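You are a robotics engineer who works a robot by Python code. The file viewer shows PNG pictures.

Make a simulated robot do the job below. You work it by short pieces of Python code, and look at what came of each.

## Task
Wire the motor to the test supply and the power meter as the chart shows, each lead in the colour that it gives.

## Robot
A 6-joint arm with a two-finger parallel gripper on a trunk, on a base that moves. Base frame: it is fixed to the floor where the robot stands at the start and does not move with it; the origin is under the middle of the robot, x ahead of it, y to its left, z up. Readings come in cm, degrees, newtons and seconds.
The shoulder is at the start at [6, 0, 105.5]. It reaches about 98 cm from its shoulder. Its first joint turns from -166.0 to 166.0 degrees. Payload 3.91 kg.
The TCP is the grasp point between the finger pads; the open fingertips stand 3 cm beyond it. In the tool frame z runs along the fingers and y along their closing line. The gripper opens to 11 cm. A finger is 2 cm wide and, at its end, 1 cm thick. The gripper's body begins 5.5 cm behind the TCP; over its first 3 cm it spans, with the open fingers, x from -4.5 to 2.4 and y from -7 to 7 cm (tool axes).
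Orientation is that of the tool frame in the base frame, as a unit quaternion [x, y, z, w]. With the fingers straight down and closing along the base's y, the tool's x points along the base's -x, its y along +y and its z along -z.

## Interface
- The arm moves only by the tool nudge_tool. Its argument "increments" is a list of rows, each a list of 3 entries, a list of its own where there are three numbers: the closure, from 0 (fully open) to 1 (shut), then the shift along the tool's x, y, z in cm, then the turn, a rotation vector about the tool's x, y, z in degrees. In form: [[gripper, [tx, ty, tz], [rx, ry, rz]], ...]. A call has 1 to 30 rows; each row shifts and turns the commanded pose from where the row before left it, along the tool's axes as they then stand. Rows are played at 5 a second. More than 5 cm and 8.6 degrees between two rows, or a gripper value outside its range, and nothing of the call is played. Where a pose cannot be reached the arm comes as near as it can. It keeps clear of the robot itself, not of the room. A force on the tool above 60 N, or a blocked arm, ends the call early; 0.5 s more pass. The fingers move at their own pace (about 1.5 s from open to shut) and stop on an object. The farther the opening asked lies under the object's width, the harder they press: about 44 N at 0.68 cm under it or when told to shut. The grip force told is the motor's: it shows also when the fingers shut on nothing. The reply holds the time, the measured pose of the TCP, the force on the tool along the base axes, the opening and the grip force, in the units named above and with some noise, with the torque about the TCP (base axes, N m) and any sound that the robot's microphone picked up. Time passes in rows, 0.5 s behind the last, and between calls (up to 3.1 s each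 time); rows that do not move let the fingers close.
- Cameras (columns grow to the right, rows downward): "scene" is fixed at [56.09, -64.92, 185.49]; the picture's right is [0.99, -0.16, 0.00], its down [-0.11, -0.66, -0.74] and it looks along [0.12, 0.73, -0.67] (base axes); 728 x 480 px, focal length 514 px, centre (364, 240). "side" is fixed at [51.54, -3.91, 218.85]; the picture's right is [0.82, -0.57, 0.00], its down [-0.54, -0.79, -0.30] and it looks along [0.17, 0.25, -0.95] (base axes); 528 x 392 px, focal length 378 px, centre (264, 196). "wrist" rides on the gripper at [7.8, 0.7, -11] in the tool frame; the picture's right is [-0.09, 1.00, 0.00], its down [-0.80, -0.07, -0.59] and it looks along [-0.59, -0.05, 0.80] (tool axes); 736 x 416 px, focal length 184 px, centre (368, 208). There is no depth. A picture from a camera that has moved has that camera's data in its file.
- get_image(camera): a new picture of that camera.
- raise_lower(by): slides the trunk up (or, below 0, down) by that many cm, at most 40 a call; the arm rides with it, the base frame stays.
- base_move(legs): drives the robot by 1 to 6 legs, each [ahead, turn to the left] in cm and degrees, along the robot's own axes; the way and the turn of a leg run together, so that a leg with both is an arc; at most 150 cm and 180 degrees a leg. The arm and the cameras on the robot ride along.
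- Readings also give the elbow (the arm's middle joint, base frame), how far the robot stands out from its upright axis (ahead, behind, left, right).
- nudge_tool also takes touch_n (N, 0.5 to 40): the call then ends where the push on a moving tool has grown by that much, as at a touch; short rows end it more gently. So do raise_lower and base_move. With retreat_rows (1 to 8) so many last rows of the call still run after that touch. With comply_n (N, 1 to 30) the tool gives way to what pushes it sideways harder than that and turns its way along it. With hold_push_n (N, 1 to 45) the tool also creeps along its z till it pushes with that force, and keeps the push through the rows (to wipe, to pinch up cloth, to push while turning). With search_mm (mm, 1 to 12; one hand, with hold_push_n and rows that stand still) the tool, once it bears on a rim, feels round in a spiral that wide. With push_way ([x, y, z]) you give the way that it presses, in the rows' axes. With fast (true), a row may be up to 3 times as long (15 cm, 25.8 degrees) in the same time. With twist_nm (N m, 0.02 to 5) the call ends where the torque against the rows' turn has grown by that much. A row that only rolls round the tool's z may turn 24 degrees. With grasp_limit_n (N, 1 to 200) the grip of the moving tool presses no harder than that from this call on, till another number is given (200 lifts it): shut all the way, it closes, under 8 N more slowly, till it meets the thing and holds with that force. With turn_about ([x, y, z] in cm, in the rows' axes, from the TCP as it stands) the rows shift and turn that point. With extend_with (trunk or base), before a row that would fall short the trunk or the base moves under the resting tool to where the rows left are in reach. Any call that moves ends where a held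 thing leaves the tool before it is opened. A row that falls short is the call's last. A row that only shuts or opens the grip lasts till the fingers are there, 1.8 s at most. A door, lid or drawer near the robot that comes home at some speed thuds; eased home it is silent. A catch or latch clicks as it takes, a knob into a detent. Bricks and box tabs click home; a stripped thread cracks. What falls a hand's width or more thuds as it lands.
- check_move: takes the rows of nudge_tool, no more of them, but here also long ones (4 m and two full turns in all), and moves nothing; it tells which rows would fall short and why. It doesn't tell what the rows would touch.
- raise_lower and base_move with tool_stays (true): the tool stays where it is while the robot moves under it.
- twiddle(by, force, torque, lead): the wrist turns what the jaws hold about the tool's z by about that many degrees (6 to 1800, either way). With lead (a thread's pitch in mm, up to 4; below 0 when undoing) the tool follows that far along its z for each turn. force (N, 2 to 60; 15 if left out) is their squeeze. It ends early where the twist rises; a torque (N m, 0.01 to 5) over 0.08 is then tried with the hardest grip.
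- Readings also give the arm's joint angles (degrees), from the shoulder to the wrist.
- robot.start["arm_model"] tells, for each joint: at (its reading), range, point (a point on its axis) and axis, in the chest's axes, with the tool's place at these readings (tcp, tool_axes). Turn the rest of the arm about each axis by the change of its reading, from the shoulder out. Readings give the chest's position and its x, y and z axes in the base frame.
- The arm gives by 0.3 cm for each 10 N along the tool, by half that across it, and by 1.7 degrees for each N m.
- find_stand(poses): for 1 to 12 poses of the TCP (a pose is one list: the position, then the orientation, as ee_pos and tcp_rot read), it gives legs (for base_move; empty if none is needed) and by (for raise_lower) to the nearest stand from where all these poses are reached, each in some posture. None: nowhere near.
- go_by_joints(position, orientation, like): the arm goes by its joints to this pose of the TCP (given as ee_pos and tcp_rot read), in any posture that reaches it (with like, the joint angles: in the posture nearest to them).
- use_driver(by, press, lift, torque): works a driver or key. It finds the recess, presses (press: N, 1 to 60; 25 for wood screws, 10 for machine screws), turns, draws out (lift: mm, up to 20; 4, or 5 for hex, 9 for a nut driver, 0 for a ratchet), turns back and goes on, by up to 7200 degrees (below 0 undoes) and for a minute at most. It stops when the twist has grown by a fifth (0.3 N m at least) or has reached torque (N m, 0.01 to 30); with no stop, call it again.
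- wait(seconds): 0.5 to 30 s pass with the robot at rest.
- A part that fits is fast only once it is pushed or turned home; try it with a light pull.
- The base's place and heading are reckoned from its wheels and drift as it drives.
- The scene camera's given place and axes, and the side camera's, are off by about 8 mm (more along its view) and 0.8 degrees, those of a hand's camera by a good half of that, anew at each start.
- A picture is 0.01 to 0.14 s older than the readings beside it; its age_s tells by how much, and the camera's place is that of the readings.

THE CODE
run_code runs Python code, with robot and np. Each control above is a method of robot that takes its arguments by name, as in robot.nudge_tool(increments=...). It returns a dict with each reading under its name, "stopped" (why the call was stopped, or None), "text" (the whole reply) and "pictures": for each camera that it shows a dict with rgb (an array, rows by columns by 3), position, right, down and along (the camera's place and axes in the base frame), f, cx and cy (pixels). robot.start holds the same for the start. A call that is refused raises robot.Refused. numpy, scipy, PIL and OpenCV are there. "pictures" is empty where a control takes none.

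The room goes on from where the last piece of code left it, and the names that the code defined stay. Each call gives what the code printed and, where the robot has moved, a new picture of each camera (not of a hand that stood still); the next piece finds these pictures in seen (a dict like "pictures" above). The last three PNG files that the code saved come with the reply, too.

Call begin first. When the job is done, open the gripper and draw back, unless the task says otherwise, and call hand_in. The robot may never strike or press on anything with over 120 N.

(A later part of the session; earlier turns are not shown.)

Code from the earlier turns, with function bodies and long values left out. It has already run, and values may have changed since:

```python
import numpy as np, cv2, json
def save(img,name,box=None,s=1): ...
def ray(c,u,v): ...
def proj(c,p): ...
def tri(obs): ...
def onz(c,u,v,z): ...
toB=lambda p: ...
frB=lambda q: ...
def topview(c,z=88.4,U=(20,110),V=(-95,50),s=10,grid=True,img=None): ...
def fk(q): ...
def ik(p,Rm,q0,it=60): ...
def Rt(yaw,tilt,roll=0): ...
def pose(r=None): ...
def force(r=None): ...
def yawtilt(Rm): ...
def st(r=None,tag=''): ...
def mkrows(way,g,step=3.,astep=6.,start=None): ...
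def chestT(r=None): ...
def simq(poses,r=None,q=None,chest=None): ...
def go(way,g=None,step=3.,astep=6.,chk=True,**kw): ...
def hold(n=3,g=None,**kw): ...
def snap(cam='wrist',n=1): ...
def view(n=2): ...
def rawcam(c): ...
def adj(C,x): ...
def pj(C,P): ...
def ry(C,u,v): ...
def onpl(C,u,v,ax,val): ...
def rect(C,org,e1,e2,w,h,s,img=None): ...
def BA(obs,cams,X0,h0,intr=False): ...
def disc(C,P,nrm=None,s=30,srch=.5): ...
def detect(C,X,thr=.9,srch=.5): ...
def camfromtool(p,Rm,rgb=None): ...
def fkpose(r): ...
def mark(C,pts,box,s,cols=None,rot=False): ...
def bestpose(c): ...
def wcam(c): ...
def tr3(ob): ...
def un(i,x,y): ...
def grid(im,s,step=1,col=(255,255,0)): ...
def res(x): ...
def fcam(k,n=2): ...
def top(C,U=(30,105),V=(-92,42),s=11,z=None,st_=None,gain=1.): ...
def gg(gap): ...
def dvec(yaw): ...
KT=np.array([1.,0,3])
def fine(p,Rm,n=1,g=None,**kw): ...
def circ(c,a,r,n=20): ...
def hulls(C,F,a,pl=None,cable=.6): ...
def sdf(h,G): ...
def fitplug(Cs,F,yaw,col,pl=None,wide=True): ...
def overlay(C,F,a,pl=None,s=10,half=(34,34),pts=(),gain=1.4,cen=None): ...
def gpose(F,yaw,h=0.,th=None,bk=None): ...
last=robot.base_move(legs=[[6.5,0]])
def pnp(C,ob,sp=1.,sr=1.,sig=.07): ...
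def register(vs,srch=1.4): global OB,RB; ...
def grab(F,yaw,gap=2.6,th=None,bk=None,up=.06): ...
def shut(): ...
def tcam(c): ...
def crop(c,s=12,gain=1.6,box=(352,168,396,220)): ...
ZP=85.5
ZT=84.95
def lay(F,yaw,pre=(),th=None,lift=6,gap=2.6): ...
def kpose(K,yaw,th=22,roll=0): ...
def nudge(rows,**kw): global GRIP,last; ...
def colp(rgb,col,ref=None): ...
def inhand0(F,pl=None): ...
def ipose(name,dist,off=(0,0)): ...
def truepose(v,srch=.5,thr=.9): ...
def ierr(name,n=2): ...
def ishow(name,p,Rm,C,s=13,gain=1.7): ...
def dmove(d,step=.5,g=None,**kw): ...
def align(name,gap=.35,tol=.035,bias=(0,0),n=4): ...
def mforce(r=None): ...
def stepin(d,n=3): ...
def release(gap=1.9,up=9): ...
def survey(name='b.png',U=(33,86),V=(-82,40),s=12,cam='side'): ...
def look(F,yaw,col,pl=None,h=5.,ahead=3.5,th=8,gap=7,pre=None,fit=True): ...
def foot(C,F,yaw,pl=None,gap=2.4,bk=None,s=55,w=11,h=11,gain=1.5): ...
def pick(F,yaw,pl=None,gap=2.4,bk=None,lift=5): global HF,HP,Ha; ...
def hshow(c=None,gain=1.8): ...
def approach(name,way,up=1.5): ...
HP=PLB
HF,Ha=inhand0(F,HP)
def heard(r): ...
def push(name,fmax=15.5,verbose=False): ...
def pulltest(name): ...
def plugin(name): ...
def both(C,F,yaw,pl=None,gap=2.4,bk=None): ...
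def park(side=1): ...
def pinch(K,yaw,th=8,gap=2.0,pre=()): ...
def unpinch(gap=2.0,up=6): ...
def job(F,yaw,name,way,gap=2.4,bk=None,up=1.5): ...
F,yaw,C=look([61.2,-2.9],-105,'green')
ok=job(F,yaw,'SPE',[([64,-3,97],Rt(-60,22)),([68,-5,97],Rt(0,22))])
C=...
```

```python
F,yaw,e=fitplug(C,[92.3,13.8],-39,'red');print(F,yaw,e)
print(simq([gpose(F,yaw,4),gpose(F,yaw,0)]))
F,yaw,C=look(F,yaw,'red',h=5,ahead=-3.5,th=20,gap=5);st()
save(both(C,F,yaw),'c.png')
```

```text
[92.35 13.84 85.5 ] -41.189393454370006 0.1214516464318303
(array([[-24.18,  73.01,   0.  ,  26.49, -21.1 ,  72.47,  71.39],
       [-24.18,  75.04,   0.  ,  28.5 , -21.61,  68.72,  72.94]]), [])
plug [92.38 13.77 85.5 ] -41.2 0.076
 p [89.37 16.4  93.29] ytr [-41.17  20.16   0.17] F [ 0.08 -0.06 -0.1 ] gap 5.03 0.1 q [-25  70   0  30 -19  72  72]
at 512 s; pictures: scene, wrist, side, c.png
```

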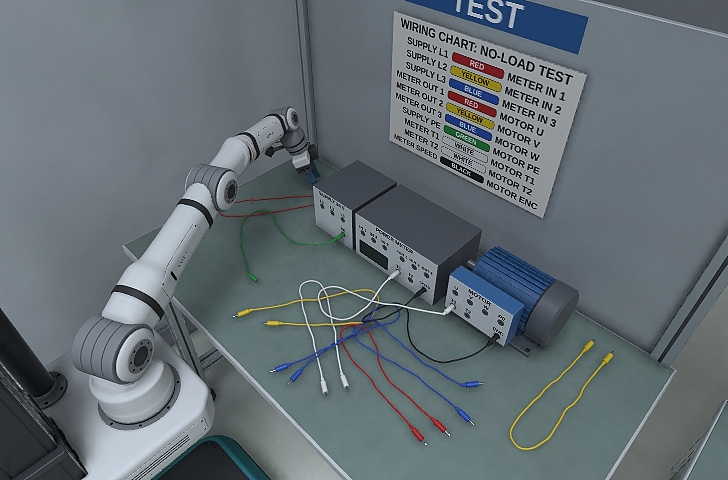

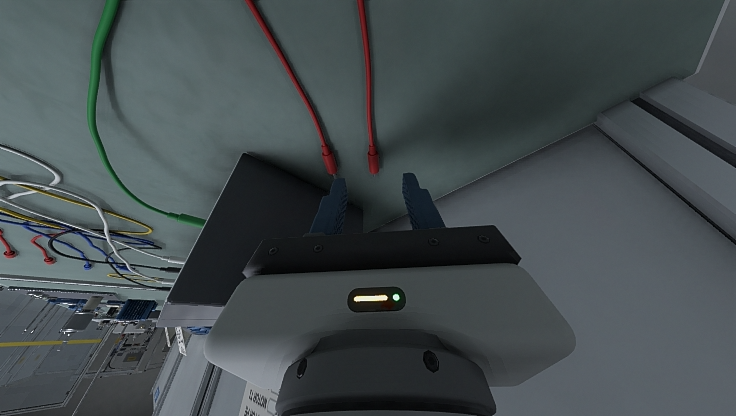

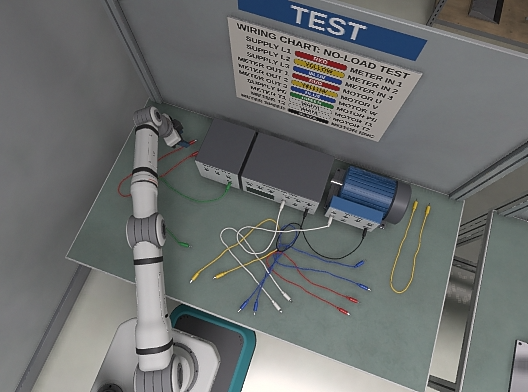

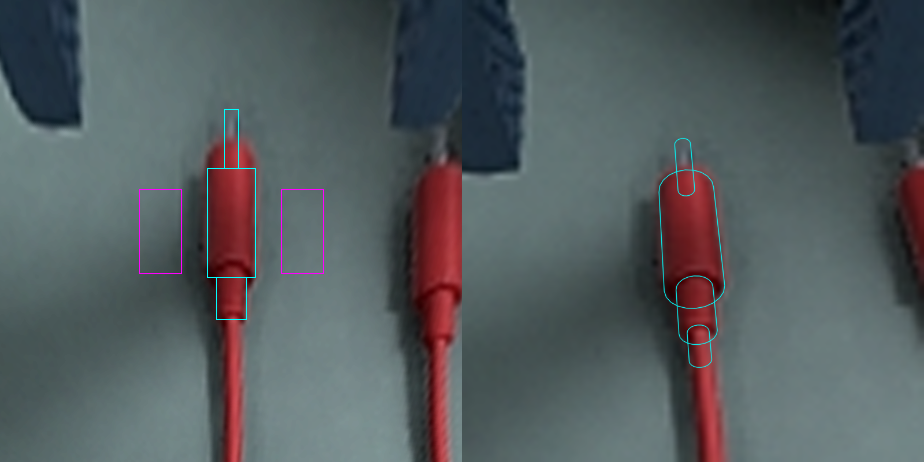

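```python
ok=job(F,yaw,'IN1',[([79,20,98],Rt(-40,22)),([67,15,100],Rt(-35,22)),([66,-4,102],Rt(-20,22)),([69,-13,101],Rt(0,22))])
if ok:
    go([kpose([66,0,101],-10,15),kpose([68,14,100],-25,15),kpose([77,19,95],-35,15)],gg(9));v=view();C=wcam(v);save(top(C,(56,98),(-2,38),20,gain=1.4),'b.png')
```

```text
>> stopped in row 13: touch F [-0.88 -0.35  1.  ]
corner z 85.00 along -2.20 side -0.16
 p [90.49 15.27 88.16] ytr [-41.14  22.16  -0.22] F [-0.53  0.63  0.1 ] gap 1.0 44.0 q [-24  74   0  30 -22  68  73]  
  pnp 13 0.04 shift [0.07 0.1  0.06]
  tip-socket [-1.13 -0.09  0.05] face gap 2.53 axis yaw 0.0 pitch -0.2 F [ 1.39 -0.65 -0.2 ]
  pnp 13 0.05 shift [ 0.12 -0.    0.02]
  tip-socket [-0.3   0.07  0.08] face gap 1.70 axis yaw 0.0 pitch -0.2 F [ 0.67 -0.61 -0.5 ]
  pnp 13 0.06 shift [ 0.12 -0.04  0.  ]
  tip-socket [-0.42  0.07 -0.06] face gap 1.82 axis yaw 0.0 pitch -0.2 F [0.32 0.26 0.6 ]
  pnp 13 0.04 shift [0.19 0.04 0.05]
  tip-socket [-0.4  -0.07  0.02] face gap 1.80 axis yaw 0.0 pitch -0.2 F [ 0.65 -0.97 -0.1 ]
  pnp 13 0.07 shift [ 0.07 -0.07  0.16]
  tip-socket [-0.31  0.01 -0.02] face gap 1.71 axis yaw 0.0 pitch -0.2 F [ 0.3 -0.1  0.2]
   >> stopped in row 12: touch F [-0.41 -0.56  0.8 ]
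   >> heard: snap F [-7.84 -0.2  -1.7 ]
  U [76.65 76.82 76.82 76.88 76.92 77.   77.   76.95 77.33 77.38 77.34 77.35 77.35 77.35]
  Fu [ -2.  -2.  -2.  -5.  -6.  -8.  -8. -10.  -9.  -8.  -8. -11. -14. -18.] lat max [1.86 2.16]
  pnp 13 0.04 shift [ 0.18 -0.04 -0.03]
  tip-socket [ 1.21 -0.02  0.01] face gap 0.19 axis yaw 0.3 pitch -1.2 F [-17.86   0.35   0.2 ]
  snap True gap 0.19
  pull 3.5 N moved -0.05
DONE IN1
at 568 s; pictures: scene, wrist, side, a.png, b.png
```

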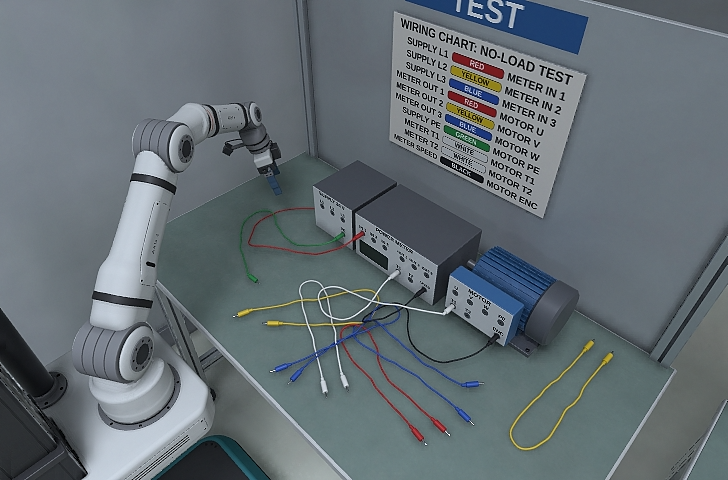

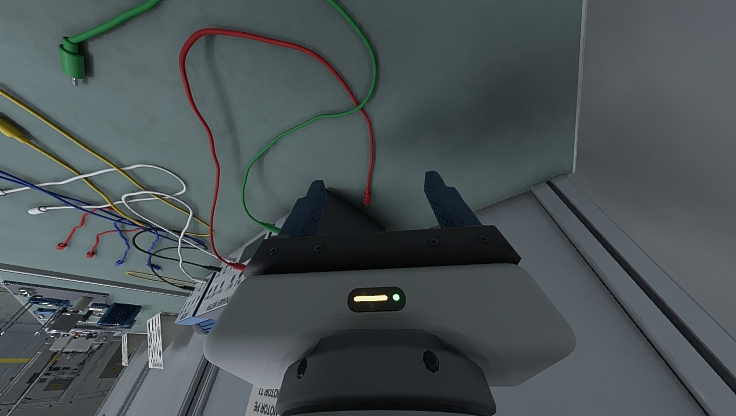

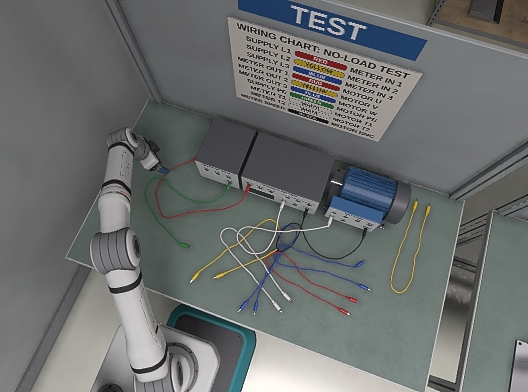

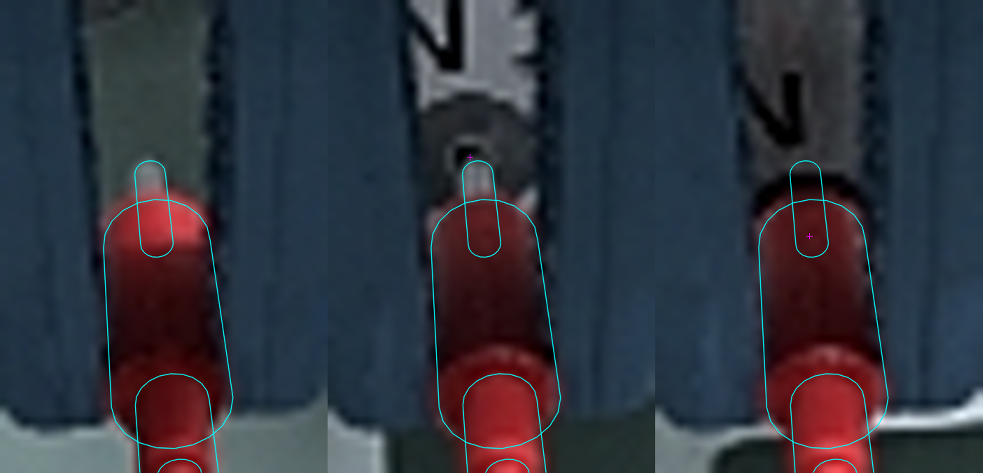

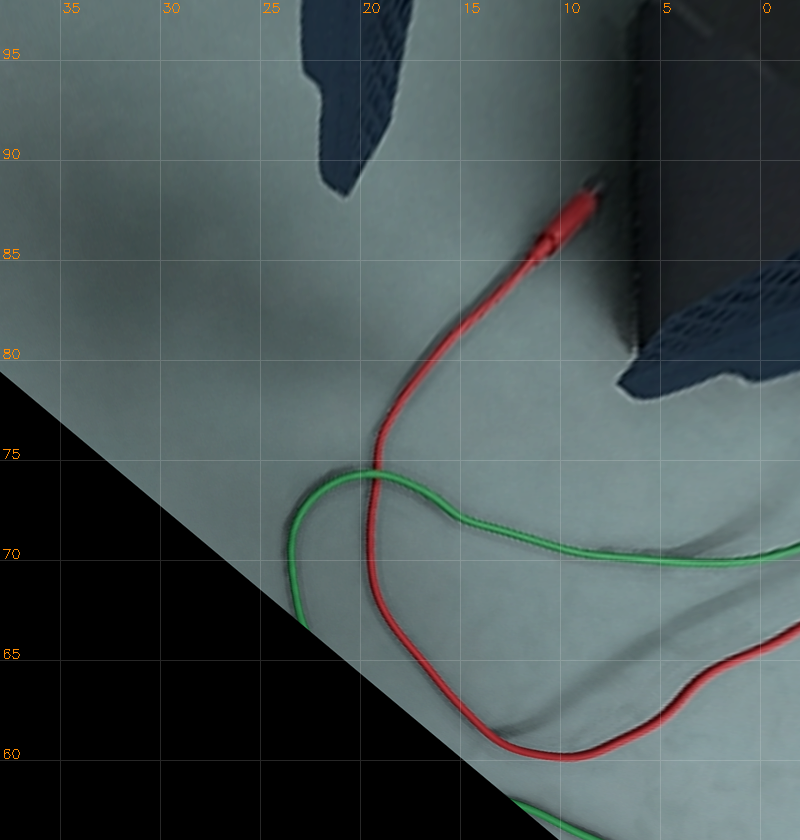

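```python
go([kpose([66,12,103],-30,10),kpose([62,-15,104],-60,5),kpose([61,-37,98],-90,5)],gg(11));v=view(3);C=wcam(v)
save(top(C,(36,82),(-50,-4),26,gain=1.4),'b.png')
for F_,y_ in (([40,-25.3,ZP],-197),([40,-25.3,ZP],-190),([41,-30,ZP],-175)):
    rows,ps=mkrows([kpose([50,-30,100],-140,15),gpose(np.array(F_),y_,5),gpose(np.array(F_),y_,0)],0);qs,bad=simq(ps);print(qs[-1],bad)
```

```text
[ 26.47  25.52   0.   132.52  -4.57  43.83 175.45] [18, 19, 20]
[ 24.62  25.34   0.   132.92  -7.38  43.41 172.72] [17, 18, 19]
[ 26.67  26.8    0.   129.73 -16.04  43.77 162.94] []
at 573 s; pictures: scene, wrist, side, b.png
```

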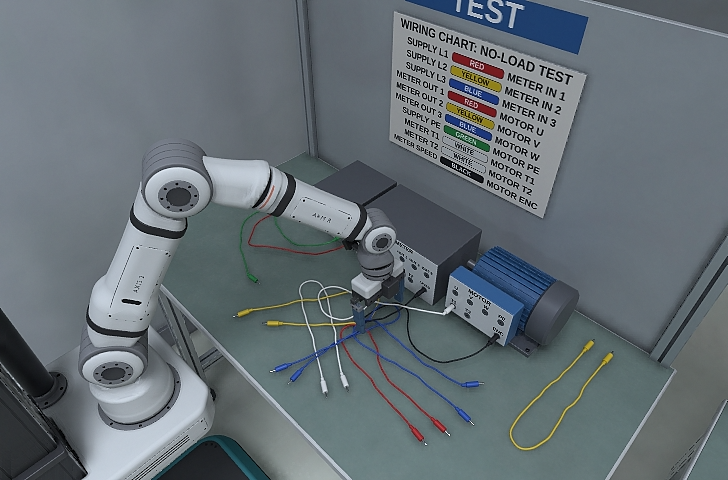

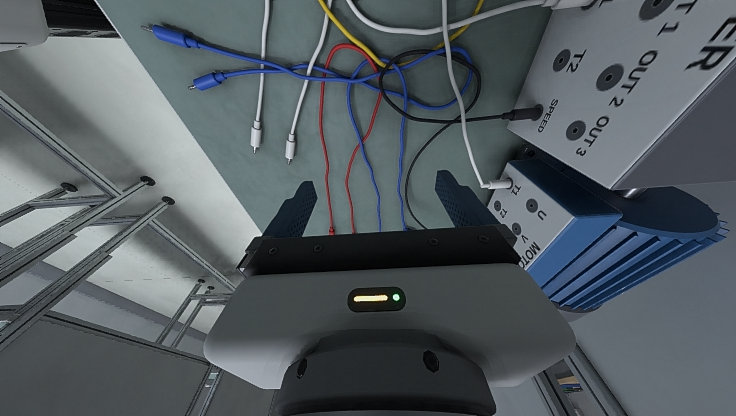

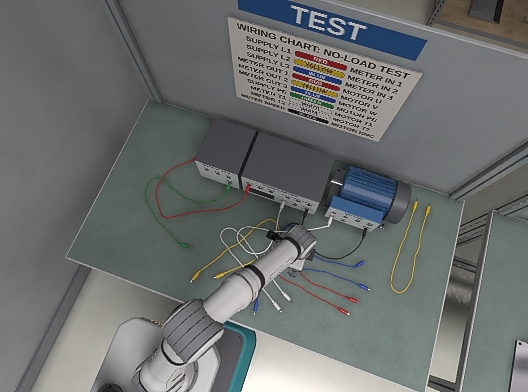

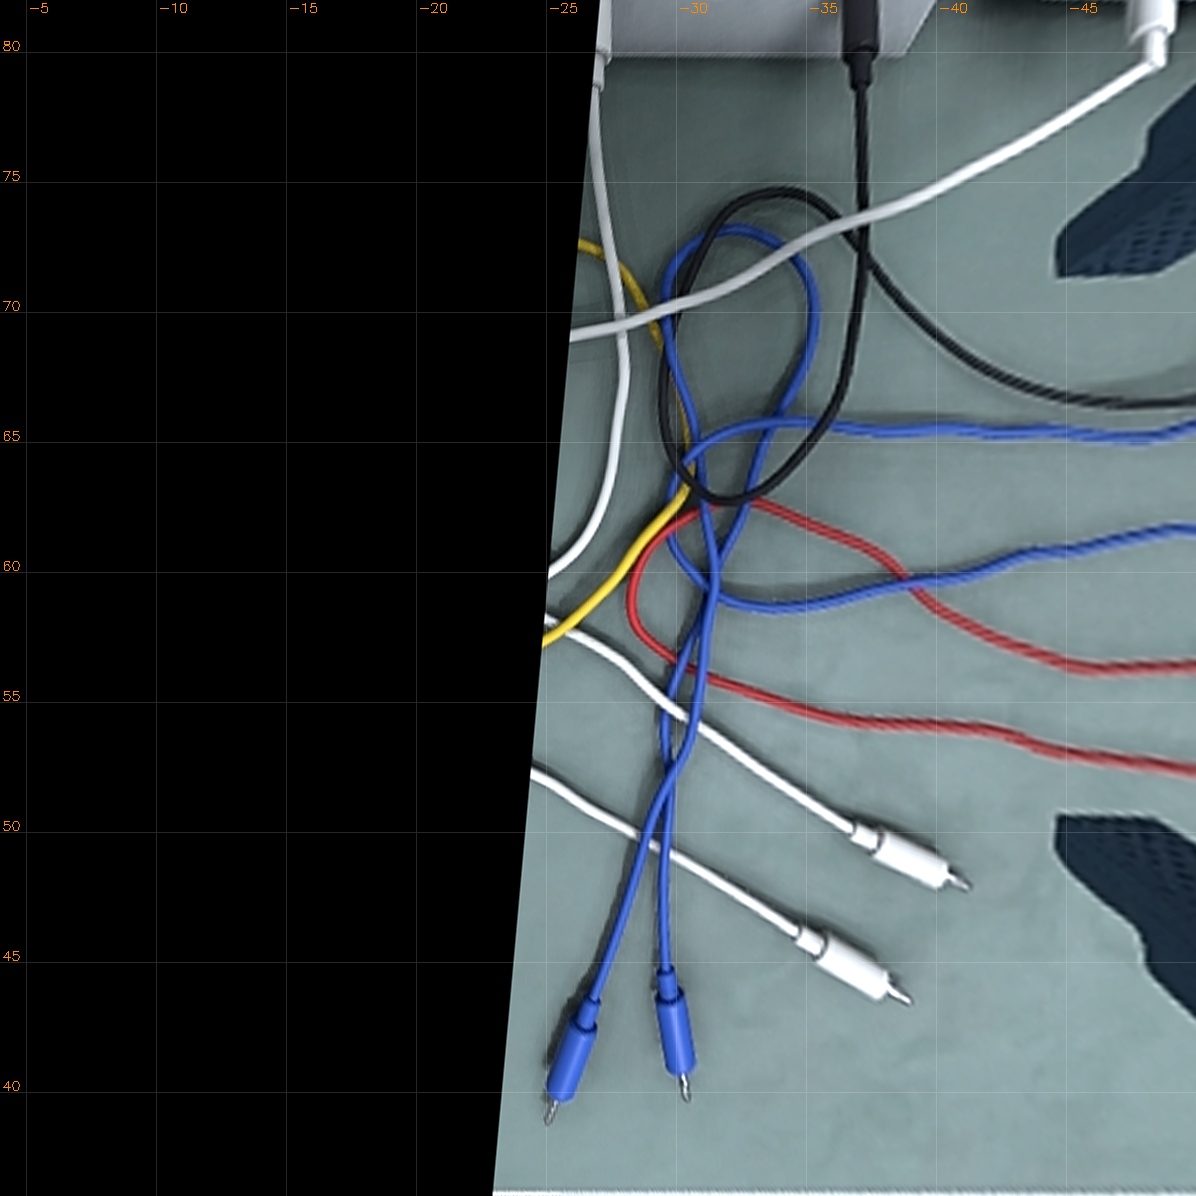

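```python
go([kpose([52,-32,98],-135,10)],gg(7))
F,yaw,C=look([41,-30],-172,'blue',ahead=-1,th=15,h=5);st();Fb2,yb2=F,yaw
F1,y1,e=fitplug(C,[39.9,-25.5],-199,'blue');print(F1,y1,e)
ya=-180.;F=F1-dvec(y1)*1.6+dvec(ya)*1.6;print(simq(mkrows([gpose(F,ya,4),gpose(F,ya,0)],0)[1])[0][-1])
save(np.hstack([both(C,F1,y1),foot(C,F,ya,gap=2.8,s=42)]),'c.png')
```

```text
plug [ 41.29 -30.21  85.5 ] -170.9 0.156
 p [ 41.85 -29.95  93.03] ytr [-171.85   15.09    0.17] F [-0.06  0.42 -1.  ] gap 7.0 0.1 q [ 30  15   0 135 -13  43 154]  
[ 40.34 -25.6   85.5 ] -199.7026370217586 0.11767012103240565
[ 23.07  25.35   0.   132.9  -11.93  42.9  168.21]
at 578 s; pictures: scene, wrist, side, c.png
```

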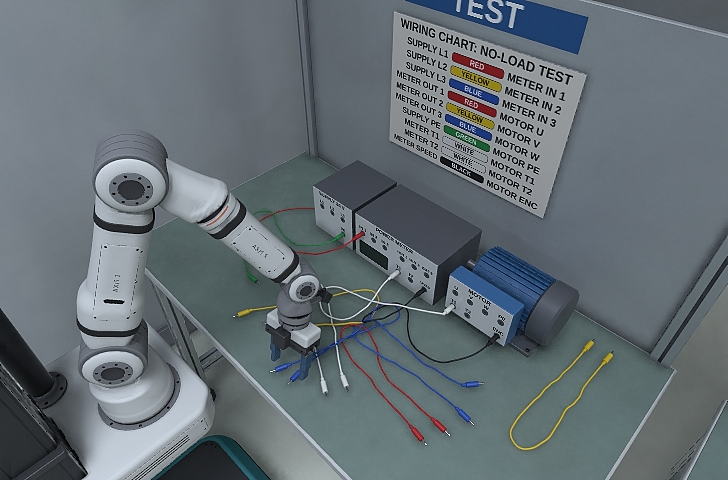

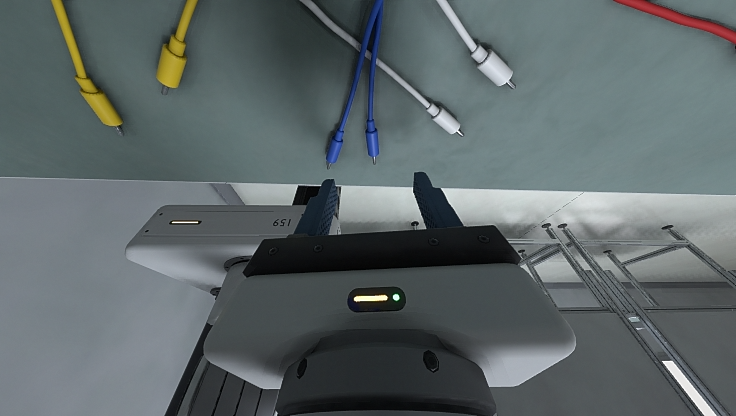

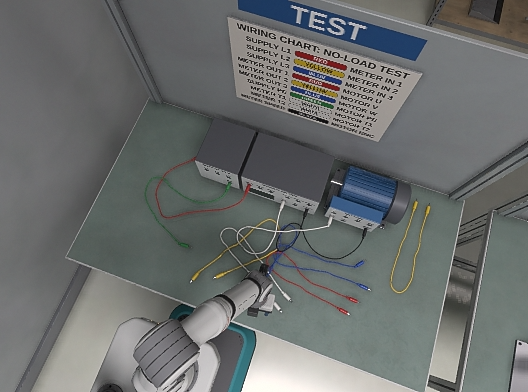

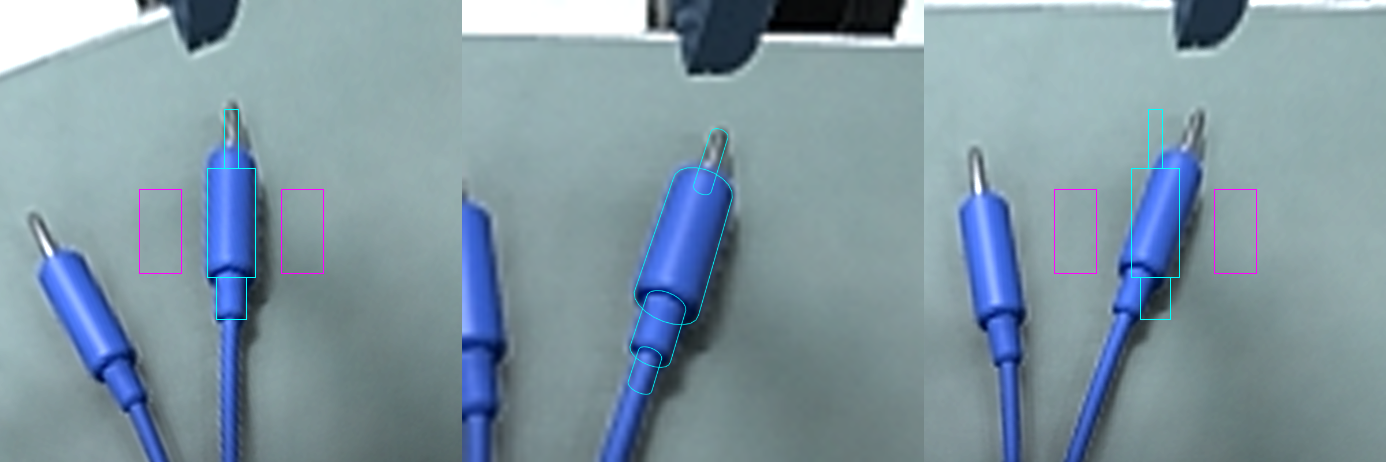

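```python
ok=pick(F,ya,gap=2.8,lift=3);hold(2);st();print(HF,Ha)
save(hshow(),'a.png')
```

```text
>> stopped in row 13: touch F [0.34 0.12 0.3 ]
corner z 84.90 along -2.37 side -0.15
 p [ 42.82 -25.95  88.1 ] ytr [-179.81   21.92    0.18] F [0.67 0.75 2.5 ] gap 1.02 44.2 q [ 23  25   0 133 -12  43 169]  
 p [ 42.81 -25.96  91.08] ytr [-179.66   21.88    0.41] F [-0.24  0.18 -0.2 ] gap 1.02 43.9 q [ 23  21   0 133 -11  48 167]  
[-1.41  0.    3.35] [-0.93  0.    0.37]
at 588 s; pictures: scene, wrist, side, a.png
```

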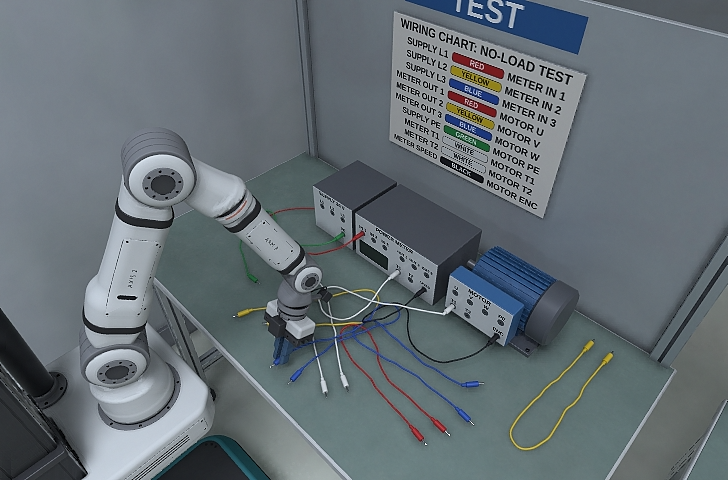

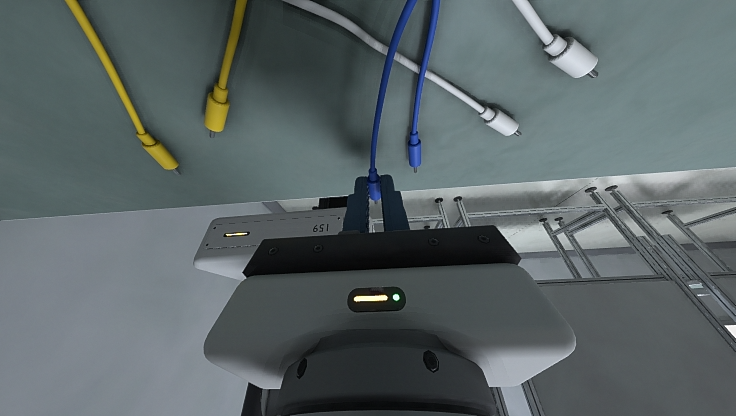

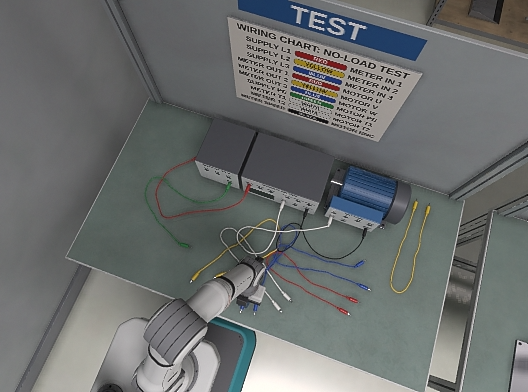

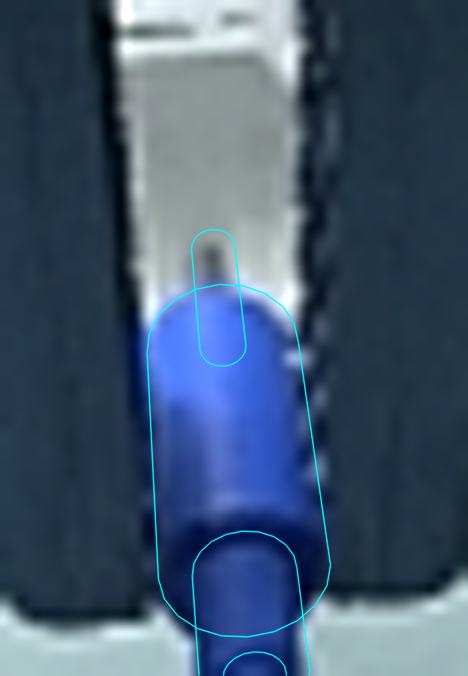

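```python
HF=HF-Ha*.12
go([([48,-27,99],Rt(-170,22)),([53,-27,101],Rt(-100,22)),([56,-25,101],Rt(-30,22)),([62,-18,102],Rt(0,22))],step=1.5,astep=5);st()
im0=hshow()
im1=approach('L3',[([68,-8,101],Rt(0,22))]);st()
save(np.hstack([im0,im1]),'a.png',None,.8);save(top(fcam('scene'),(35,80),(-70,20),14,gain=1.4),'b.png')
```

```text
p [ 61.9  -17.92 102.29] ytr [-0.32 21.77  0.21] F [ 0.11 -0.7  -0.9 ] gap 1.02 44.4 q [ 10   9   0 125   8  24 -16]  
  pnp 10 0.03 shift [ 0.03 -0.04 -0.07]
  tip-socket [-1.17 -0.03 -0.15] face gap 2.57 axis yaw -0.1 pitch 0.3 F [-0.63 -0.53 -0.3 ]
  pnp 11 0.07 shift [0.08 0.06 0.04]
  tip-socket [-0.43  0.04  0.07] face gap 1.83 axis yaw -0.1 pitch 0.3 F [-0.03 -0.72  0.1 ]
  pnp 11 0.08 shift [ 0.13 -0.1  -0.03]
  tip-socket [-0.33 -0.05  0.01] face gap 1.73 axis yaw -0.1 pitch 0.4 F [-0.15 -0.88 -0.7 ]
  pnp 10 0.03 shift [ 0.15 -0.01  0.05]
  tip-socket [-0.45 -0.07  0.06] face gap 1.85 axis yaw -0.1 pitch 0.3 F [ 0.5 -0.5  0. ]
 p [75.99 -6.21 97.05] ytr [-0.36 22.14 -0.15] F [-0.21 -1.46 -1.2 ] gap 1.02 44.1 q [ -5  30   0 103  -6  26  12]
at 606 s; pictures: scene, wrist, side, a.png, b.png
```

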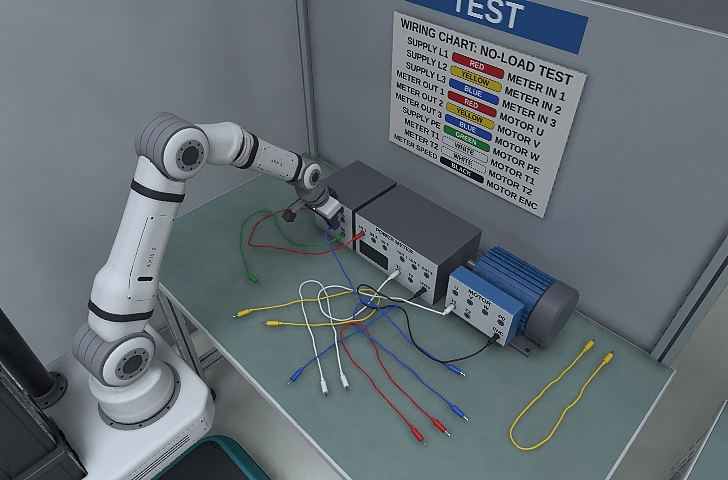

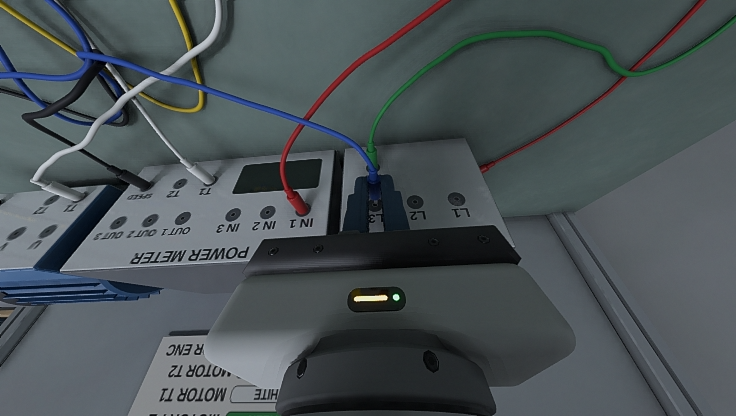

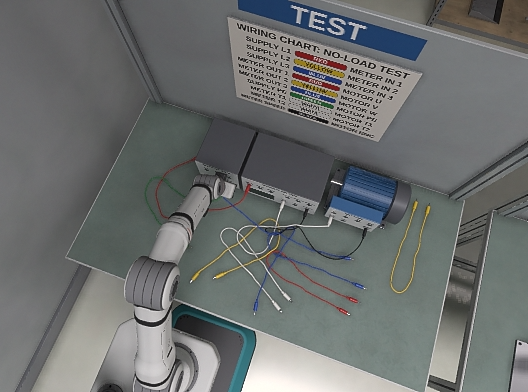

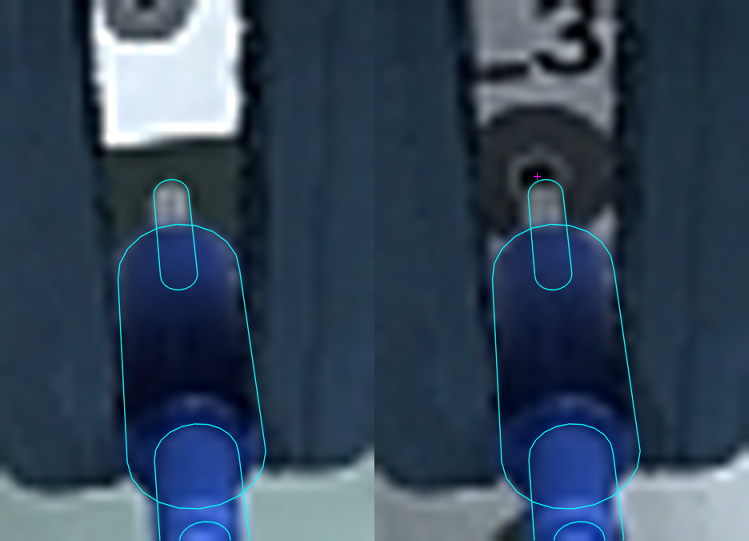

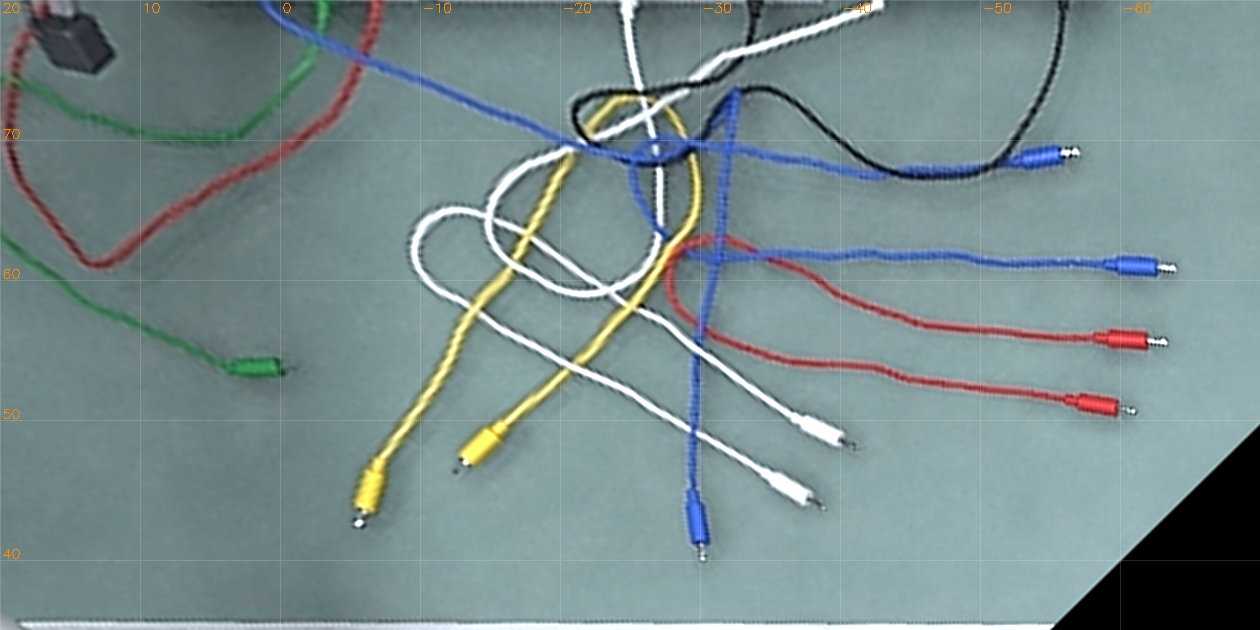

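```python
align('L3');ok,im=plugin('L3')
if ok:
    go([kpose([64,-15,104],0,15),kpose([66,-32,99],0,15)],gg(11));v=view(3);C=wcam(v);save(np.rot90(v['rgb'],2).copy(),'a.png',(118,150,618,416),2.8)
    park();survey(cam='side',V=(-75,15),s=15)
```

```text
pnp 11 0.08 shift [-0.02  0.03 -0.04]
  tip-socket [-0.29  0.07  0.02] face gap 1.69 axis yaw -0.1 pitch 0.3 F [-0.32 -0.26 -0.6 ]
  pnp 10 0.04 shift [-0.02  0.02  0.16]
  tip-socket [-0.34 -0.01 -0.01] face gap 1.74 axis yaw -0.1 pitch 0.3 F [0.14 0.02 0.  ]
   >> stopped in row 13: touch F [ 1.73 -0.52  1.6 ]
   >> heard: snap F [-9.06  0.33 -0.7 ]
  U [76.53 76.55 76.77 76.82 76.91 76.94 77.02 77.24 77.4  77.55 77.57 77.57 77.58]
  Fu [  1.  -2.  -4.  -5.  -6.  -7. -10.  -9.  -8.  -9. -13. -14. -15.] lat max [1.8  3.38]
  pnp 10 0.08 shift [-0.08  0.08  0.03]
  tip-socket [ 1.19 -0.05  0.08] face gap 0.21 axis yaw 0.0 pitch -1.0 F [-16.81   0.44   2.8 ]
  snap True gap 0.21
  pull 2.7 N moved -0.06
DONE L3
at 643 s; pictures: scene, wrist, side, a.png, b.png
```

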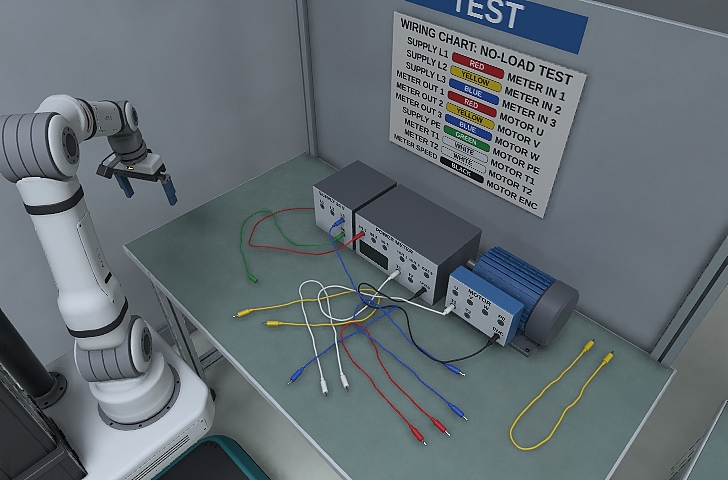

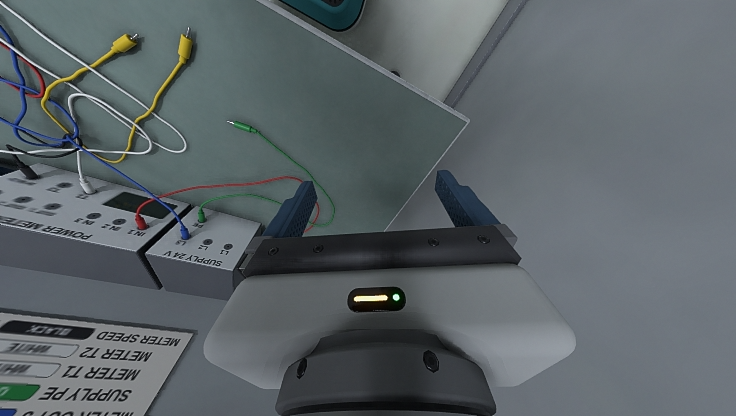

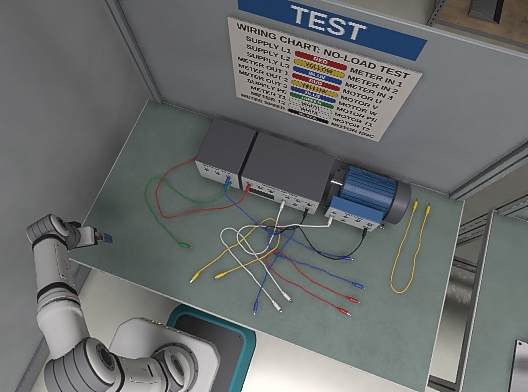

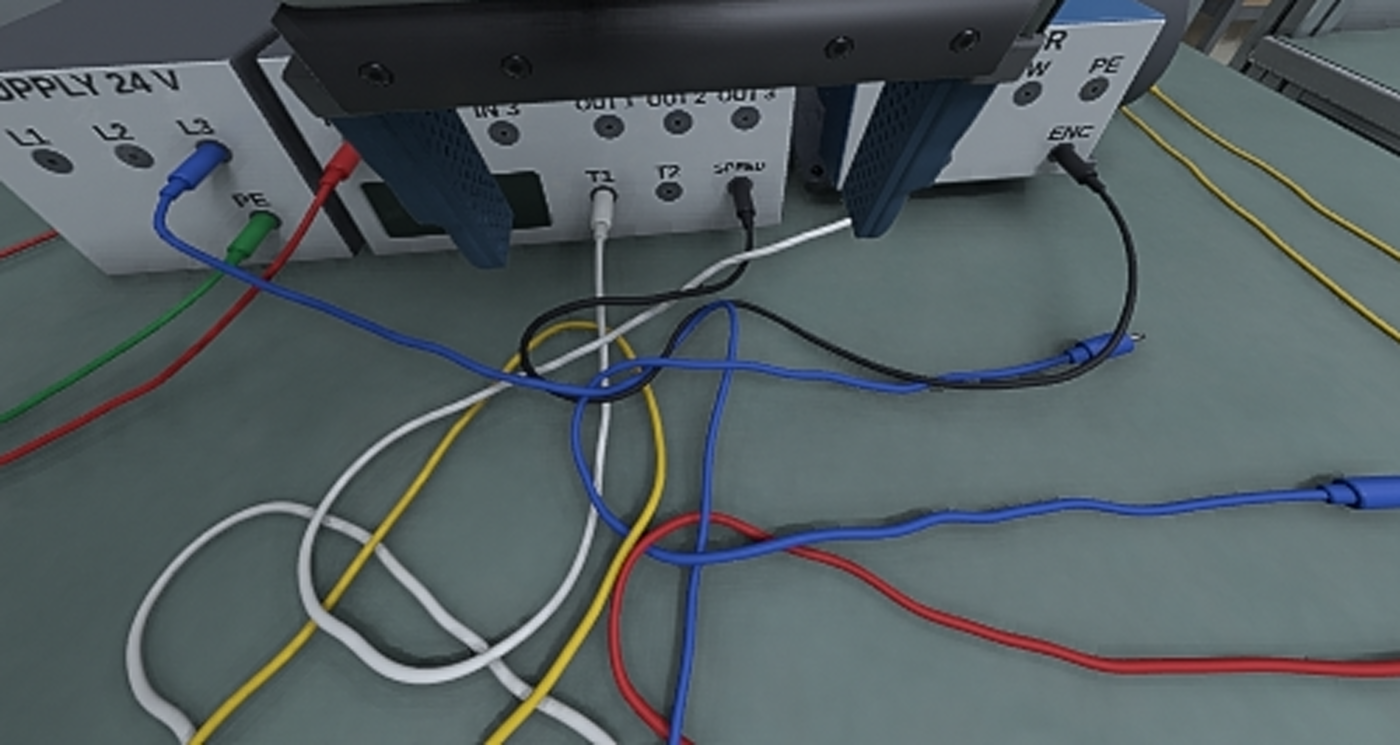

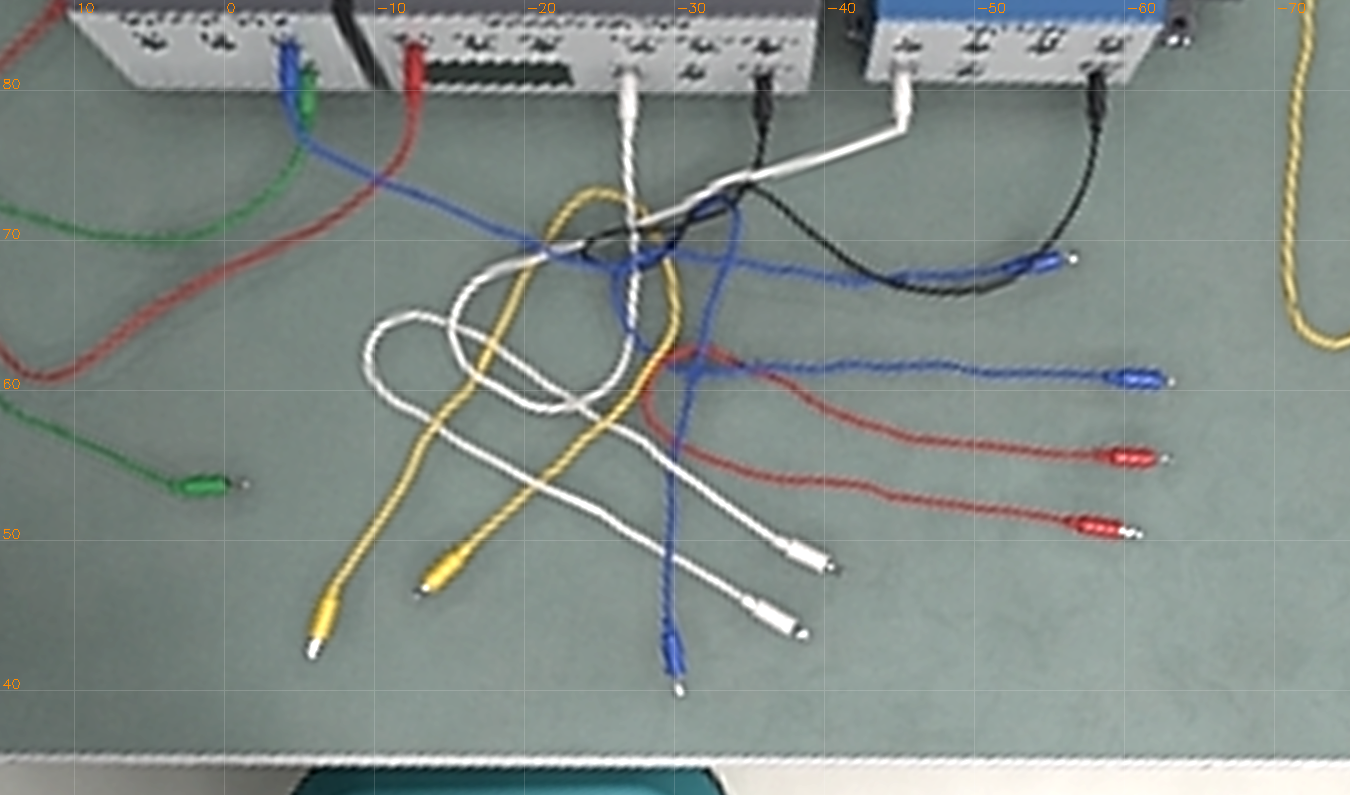

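```python
def approach(name,way,up=4.,dist=3.2):
    go(list(way)+[ipose(name,dist,(0,up))],step=2,astep=5)
    go([ipose(name,HP['pin']+1.0)],step=.7,touch_n=6)
    e,p,Rm,C=align(name,tol=.045,n=5);return ishow(name,p,Rm,C)
def job(F,yaw,name,way,gap=2.4,bk=None,up=4.):
    if not pick(F,yaw,gap=gap,bk=bk):return False
    im0=hshow();im1=approach(name,way,up)
    save(np.hstack([im0,im1]),'a.png',None,.6)
    e,_,_,_=ierr(name)
    if np.hypot(e[1],e[2])>.1 or not .9<last['finger_gap']<1.2 or np.linalg.norm(mforce())>2.5:print('not aligned');return False
    ok,im2=plugin(name)
    save(np.hstack([im0,im1,im2]),'a.png',None,.6)
    return ok
F,yaw,C=look([48.3,-40.2],-122,'white',pre=[([54,-10,108],Rt(-30,8)),([52,-35,102],Rt(-100,8))]);st()
save(both(C,F,yaw),'c.png',None,.8)
```

```text
plug [ 48.52 -40.03  85.5 ] -116.5 0.223
 p [ 46.08 -43.72  92.92] ytr [-121.84    7.96    0.01] F [ 0.12 -0.34 -0.4 ] gap 7.0 0.0 q [ 44  22   0 122 -14  35  90]
at 650 s; pictures: scene, wrist, side, c.png
```

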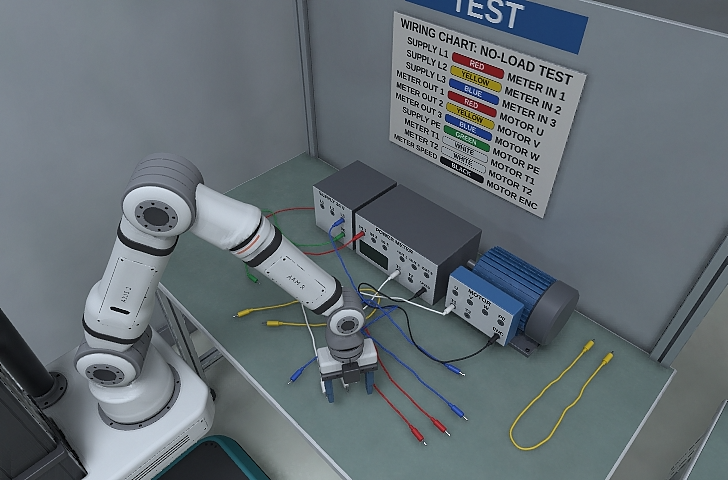

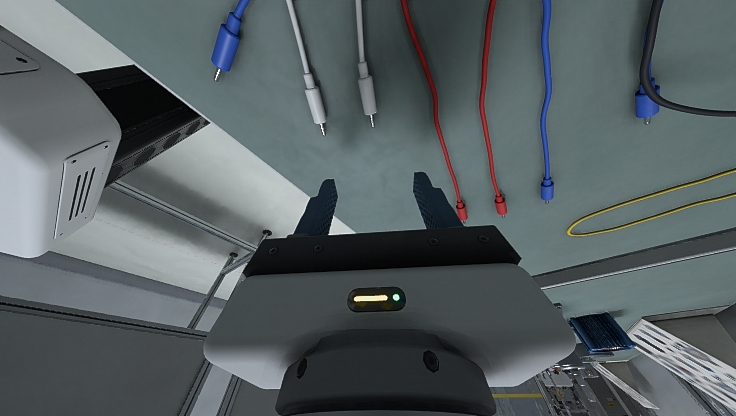

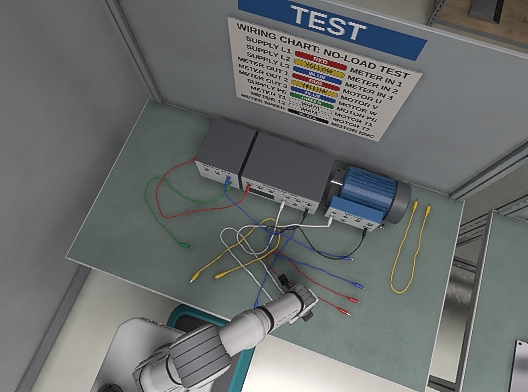

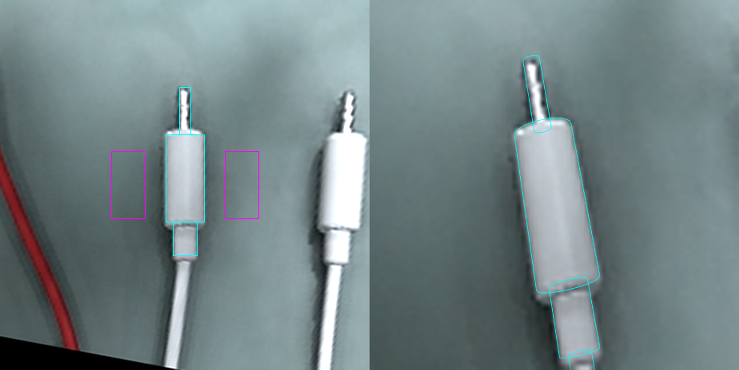

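```python
ok=job(F,yaw,'MT2',[([54,-38,97],Rt(-70,22)),([62,-35,99],Rt(-15,22)),([69,-32,99],Rt(0,22))])
if ok:
    park();survey(cam='side',V=(-75,15),s=14)
```

```text
>> stopped in row 12: touch F [-0.02 -0.36  1.8 ]
corner z 84.88 along -2.36 side 0.01
 p [ 49.68 -37.72  88.04] ytr [-116.64   22.33   -0.01] F [-0.32  0.24  1.1 ] gap 1.03 44.6 q [ 28  29   0 125 -43  34 128]  
  pnp 5 0.03 shift [-0.01  0.    0.04]
  tip-socket [-0.75 -0.26 -0.03] face gap 2.15 axis yaw -0.0 pitch 0.0 F [0.13 0.52 0.5 ]
  pnp 5 0.03 shift [-0.05  0.06 -0.02]
  tip-socket [-0.29 -0.06 -0.02] face gap 1.69 axis yaw -0.0 pitch 0.0 F [0.42 0.06 0.2 ]
  pnp 5 0.03 shift [ 0.09 -0.07 -0.03]
  tip-socket [-0.36  0.01  0.05] face gap 1.76 axis yaw -0.0 pitch -0.0 F [-0.36 -0.48 -0.1 ]
  pnp 5 0.03 shift [-0.    0.06  0.04]
  tip-socket [-0.42 -0.07  0.02] face gap 1.82 axis yaw -0.0 pitch -0.0 F [0.19 0.6  0.  ]
  pnp 5 0.03 shift [ 0.01 -0.05  0.08]
  tip-socket [-0.4   0.08 -0.04] face gap 1.80 axis yaw -0.0 pitch -0.0 F [-0.1 -0.3  0.4]
  pnp 5 0.03 shift [-0.06 -0.09 -0.04]
  tip-socket [-0.31  0.02  0.04] face gap 1.71 axis yaw -0.0 pitch 0.0 F [-0.59  0.55 -0.9 ]
   >> stopped in row 14: touch F [ 1.81 -0.58  0.4 ]
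   >> heard: snap F [-9.49 -0.59  1.7 ]
  U [76.44 76.46 76.62 76.64 76.67 76.7  76.84 77.04 77.04 77.23 77.33 77.33 77.34]
  Fu [ -1.  -3.  -4.  -4.  -7.  -8. -10.  -9.  -8.  -8. -11. -13. -17.] lat max [1.84 3.11]
  pnp 6 0.03 shift [ 0.01 -0.01  0.02]
  tip-socket [ 1.3  -0.03  0.01] face gap 0.10 axis yaw -0.1 pitch -1.0 F [-16.64   0.32  -0.7 ]
  snap True gap 0.10
  pull 2.8 N moved -0.04
DONE MT2
at 707 s; pictures: scene, wrist, side, a.png, b.png
```

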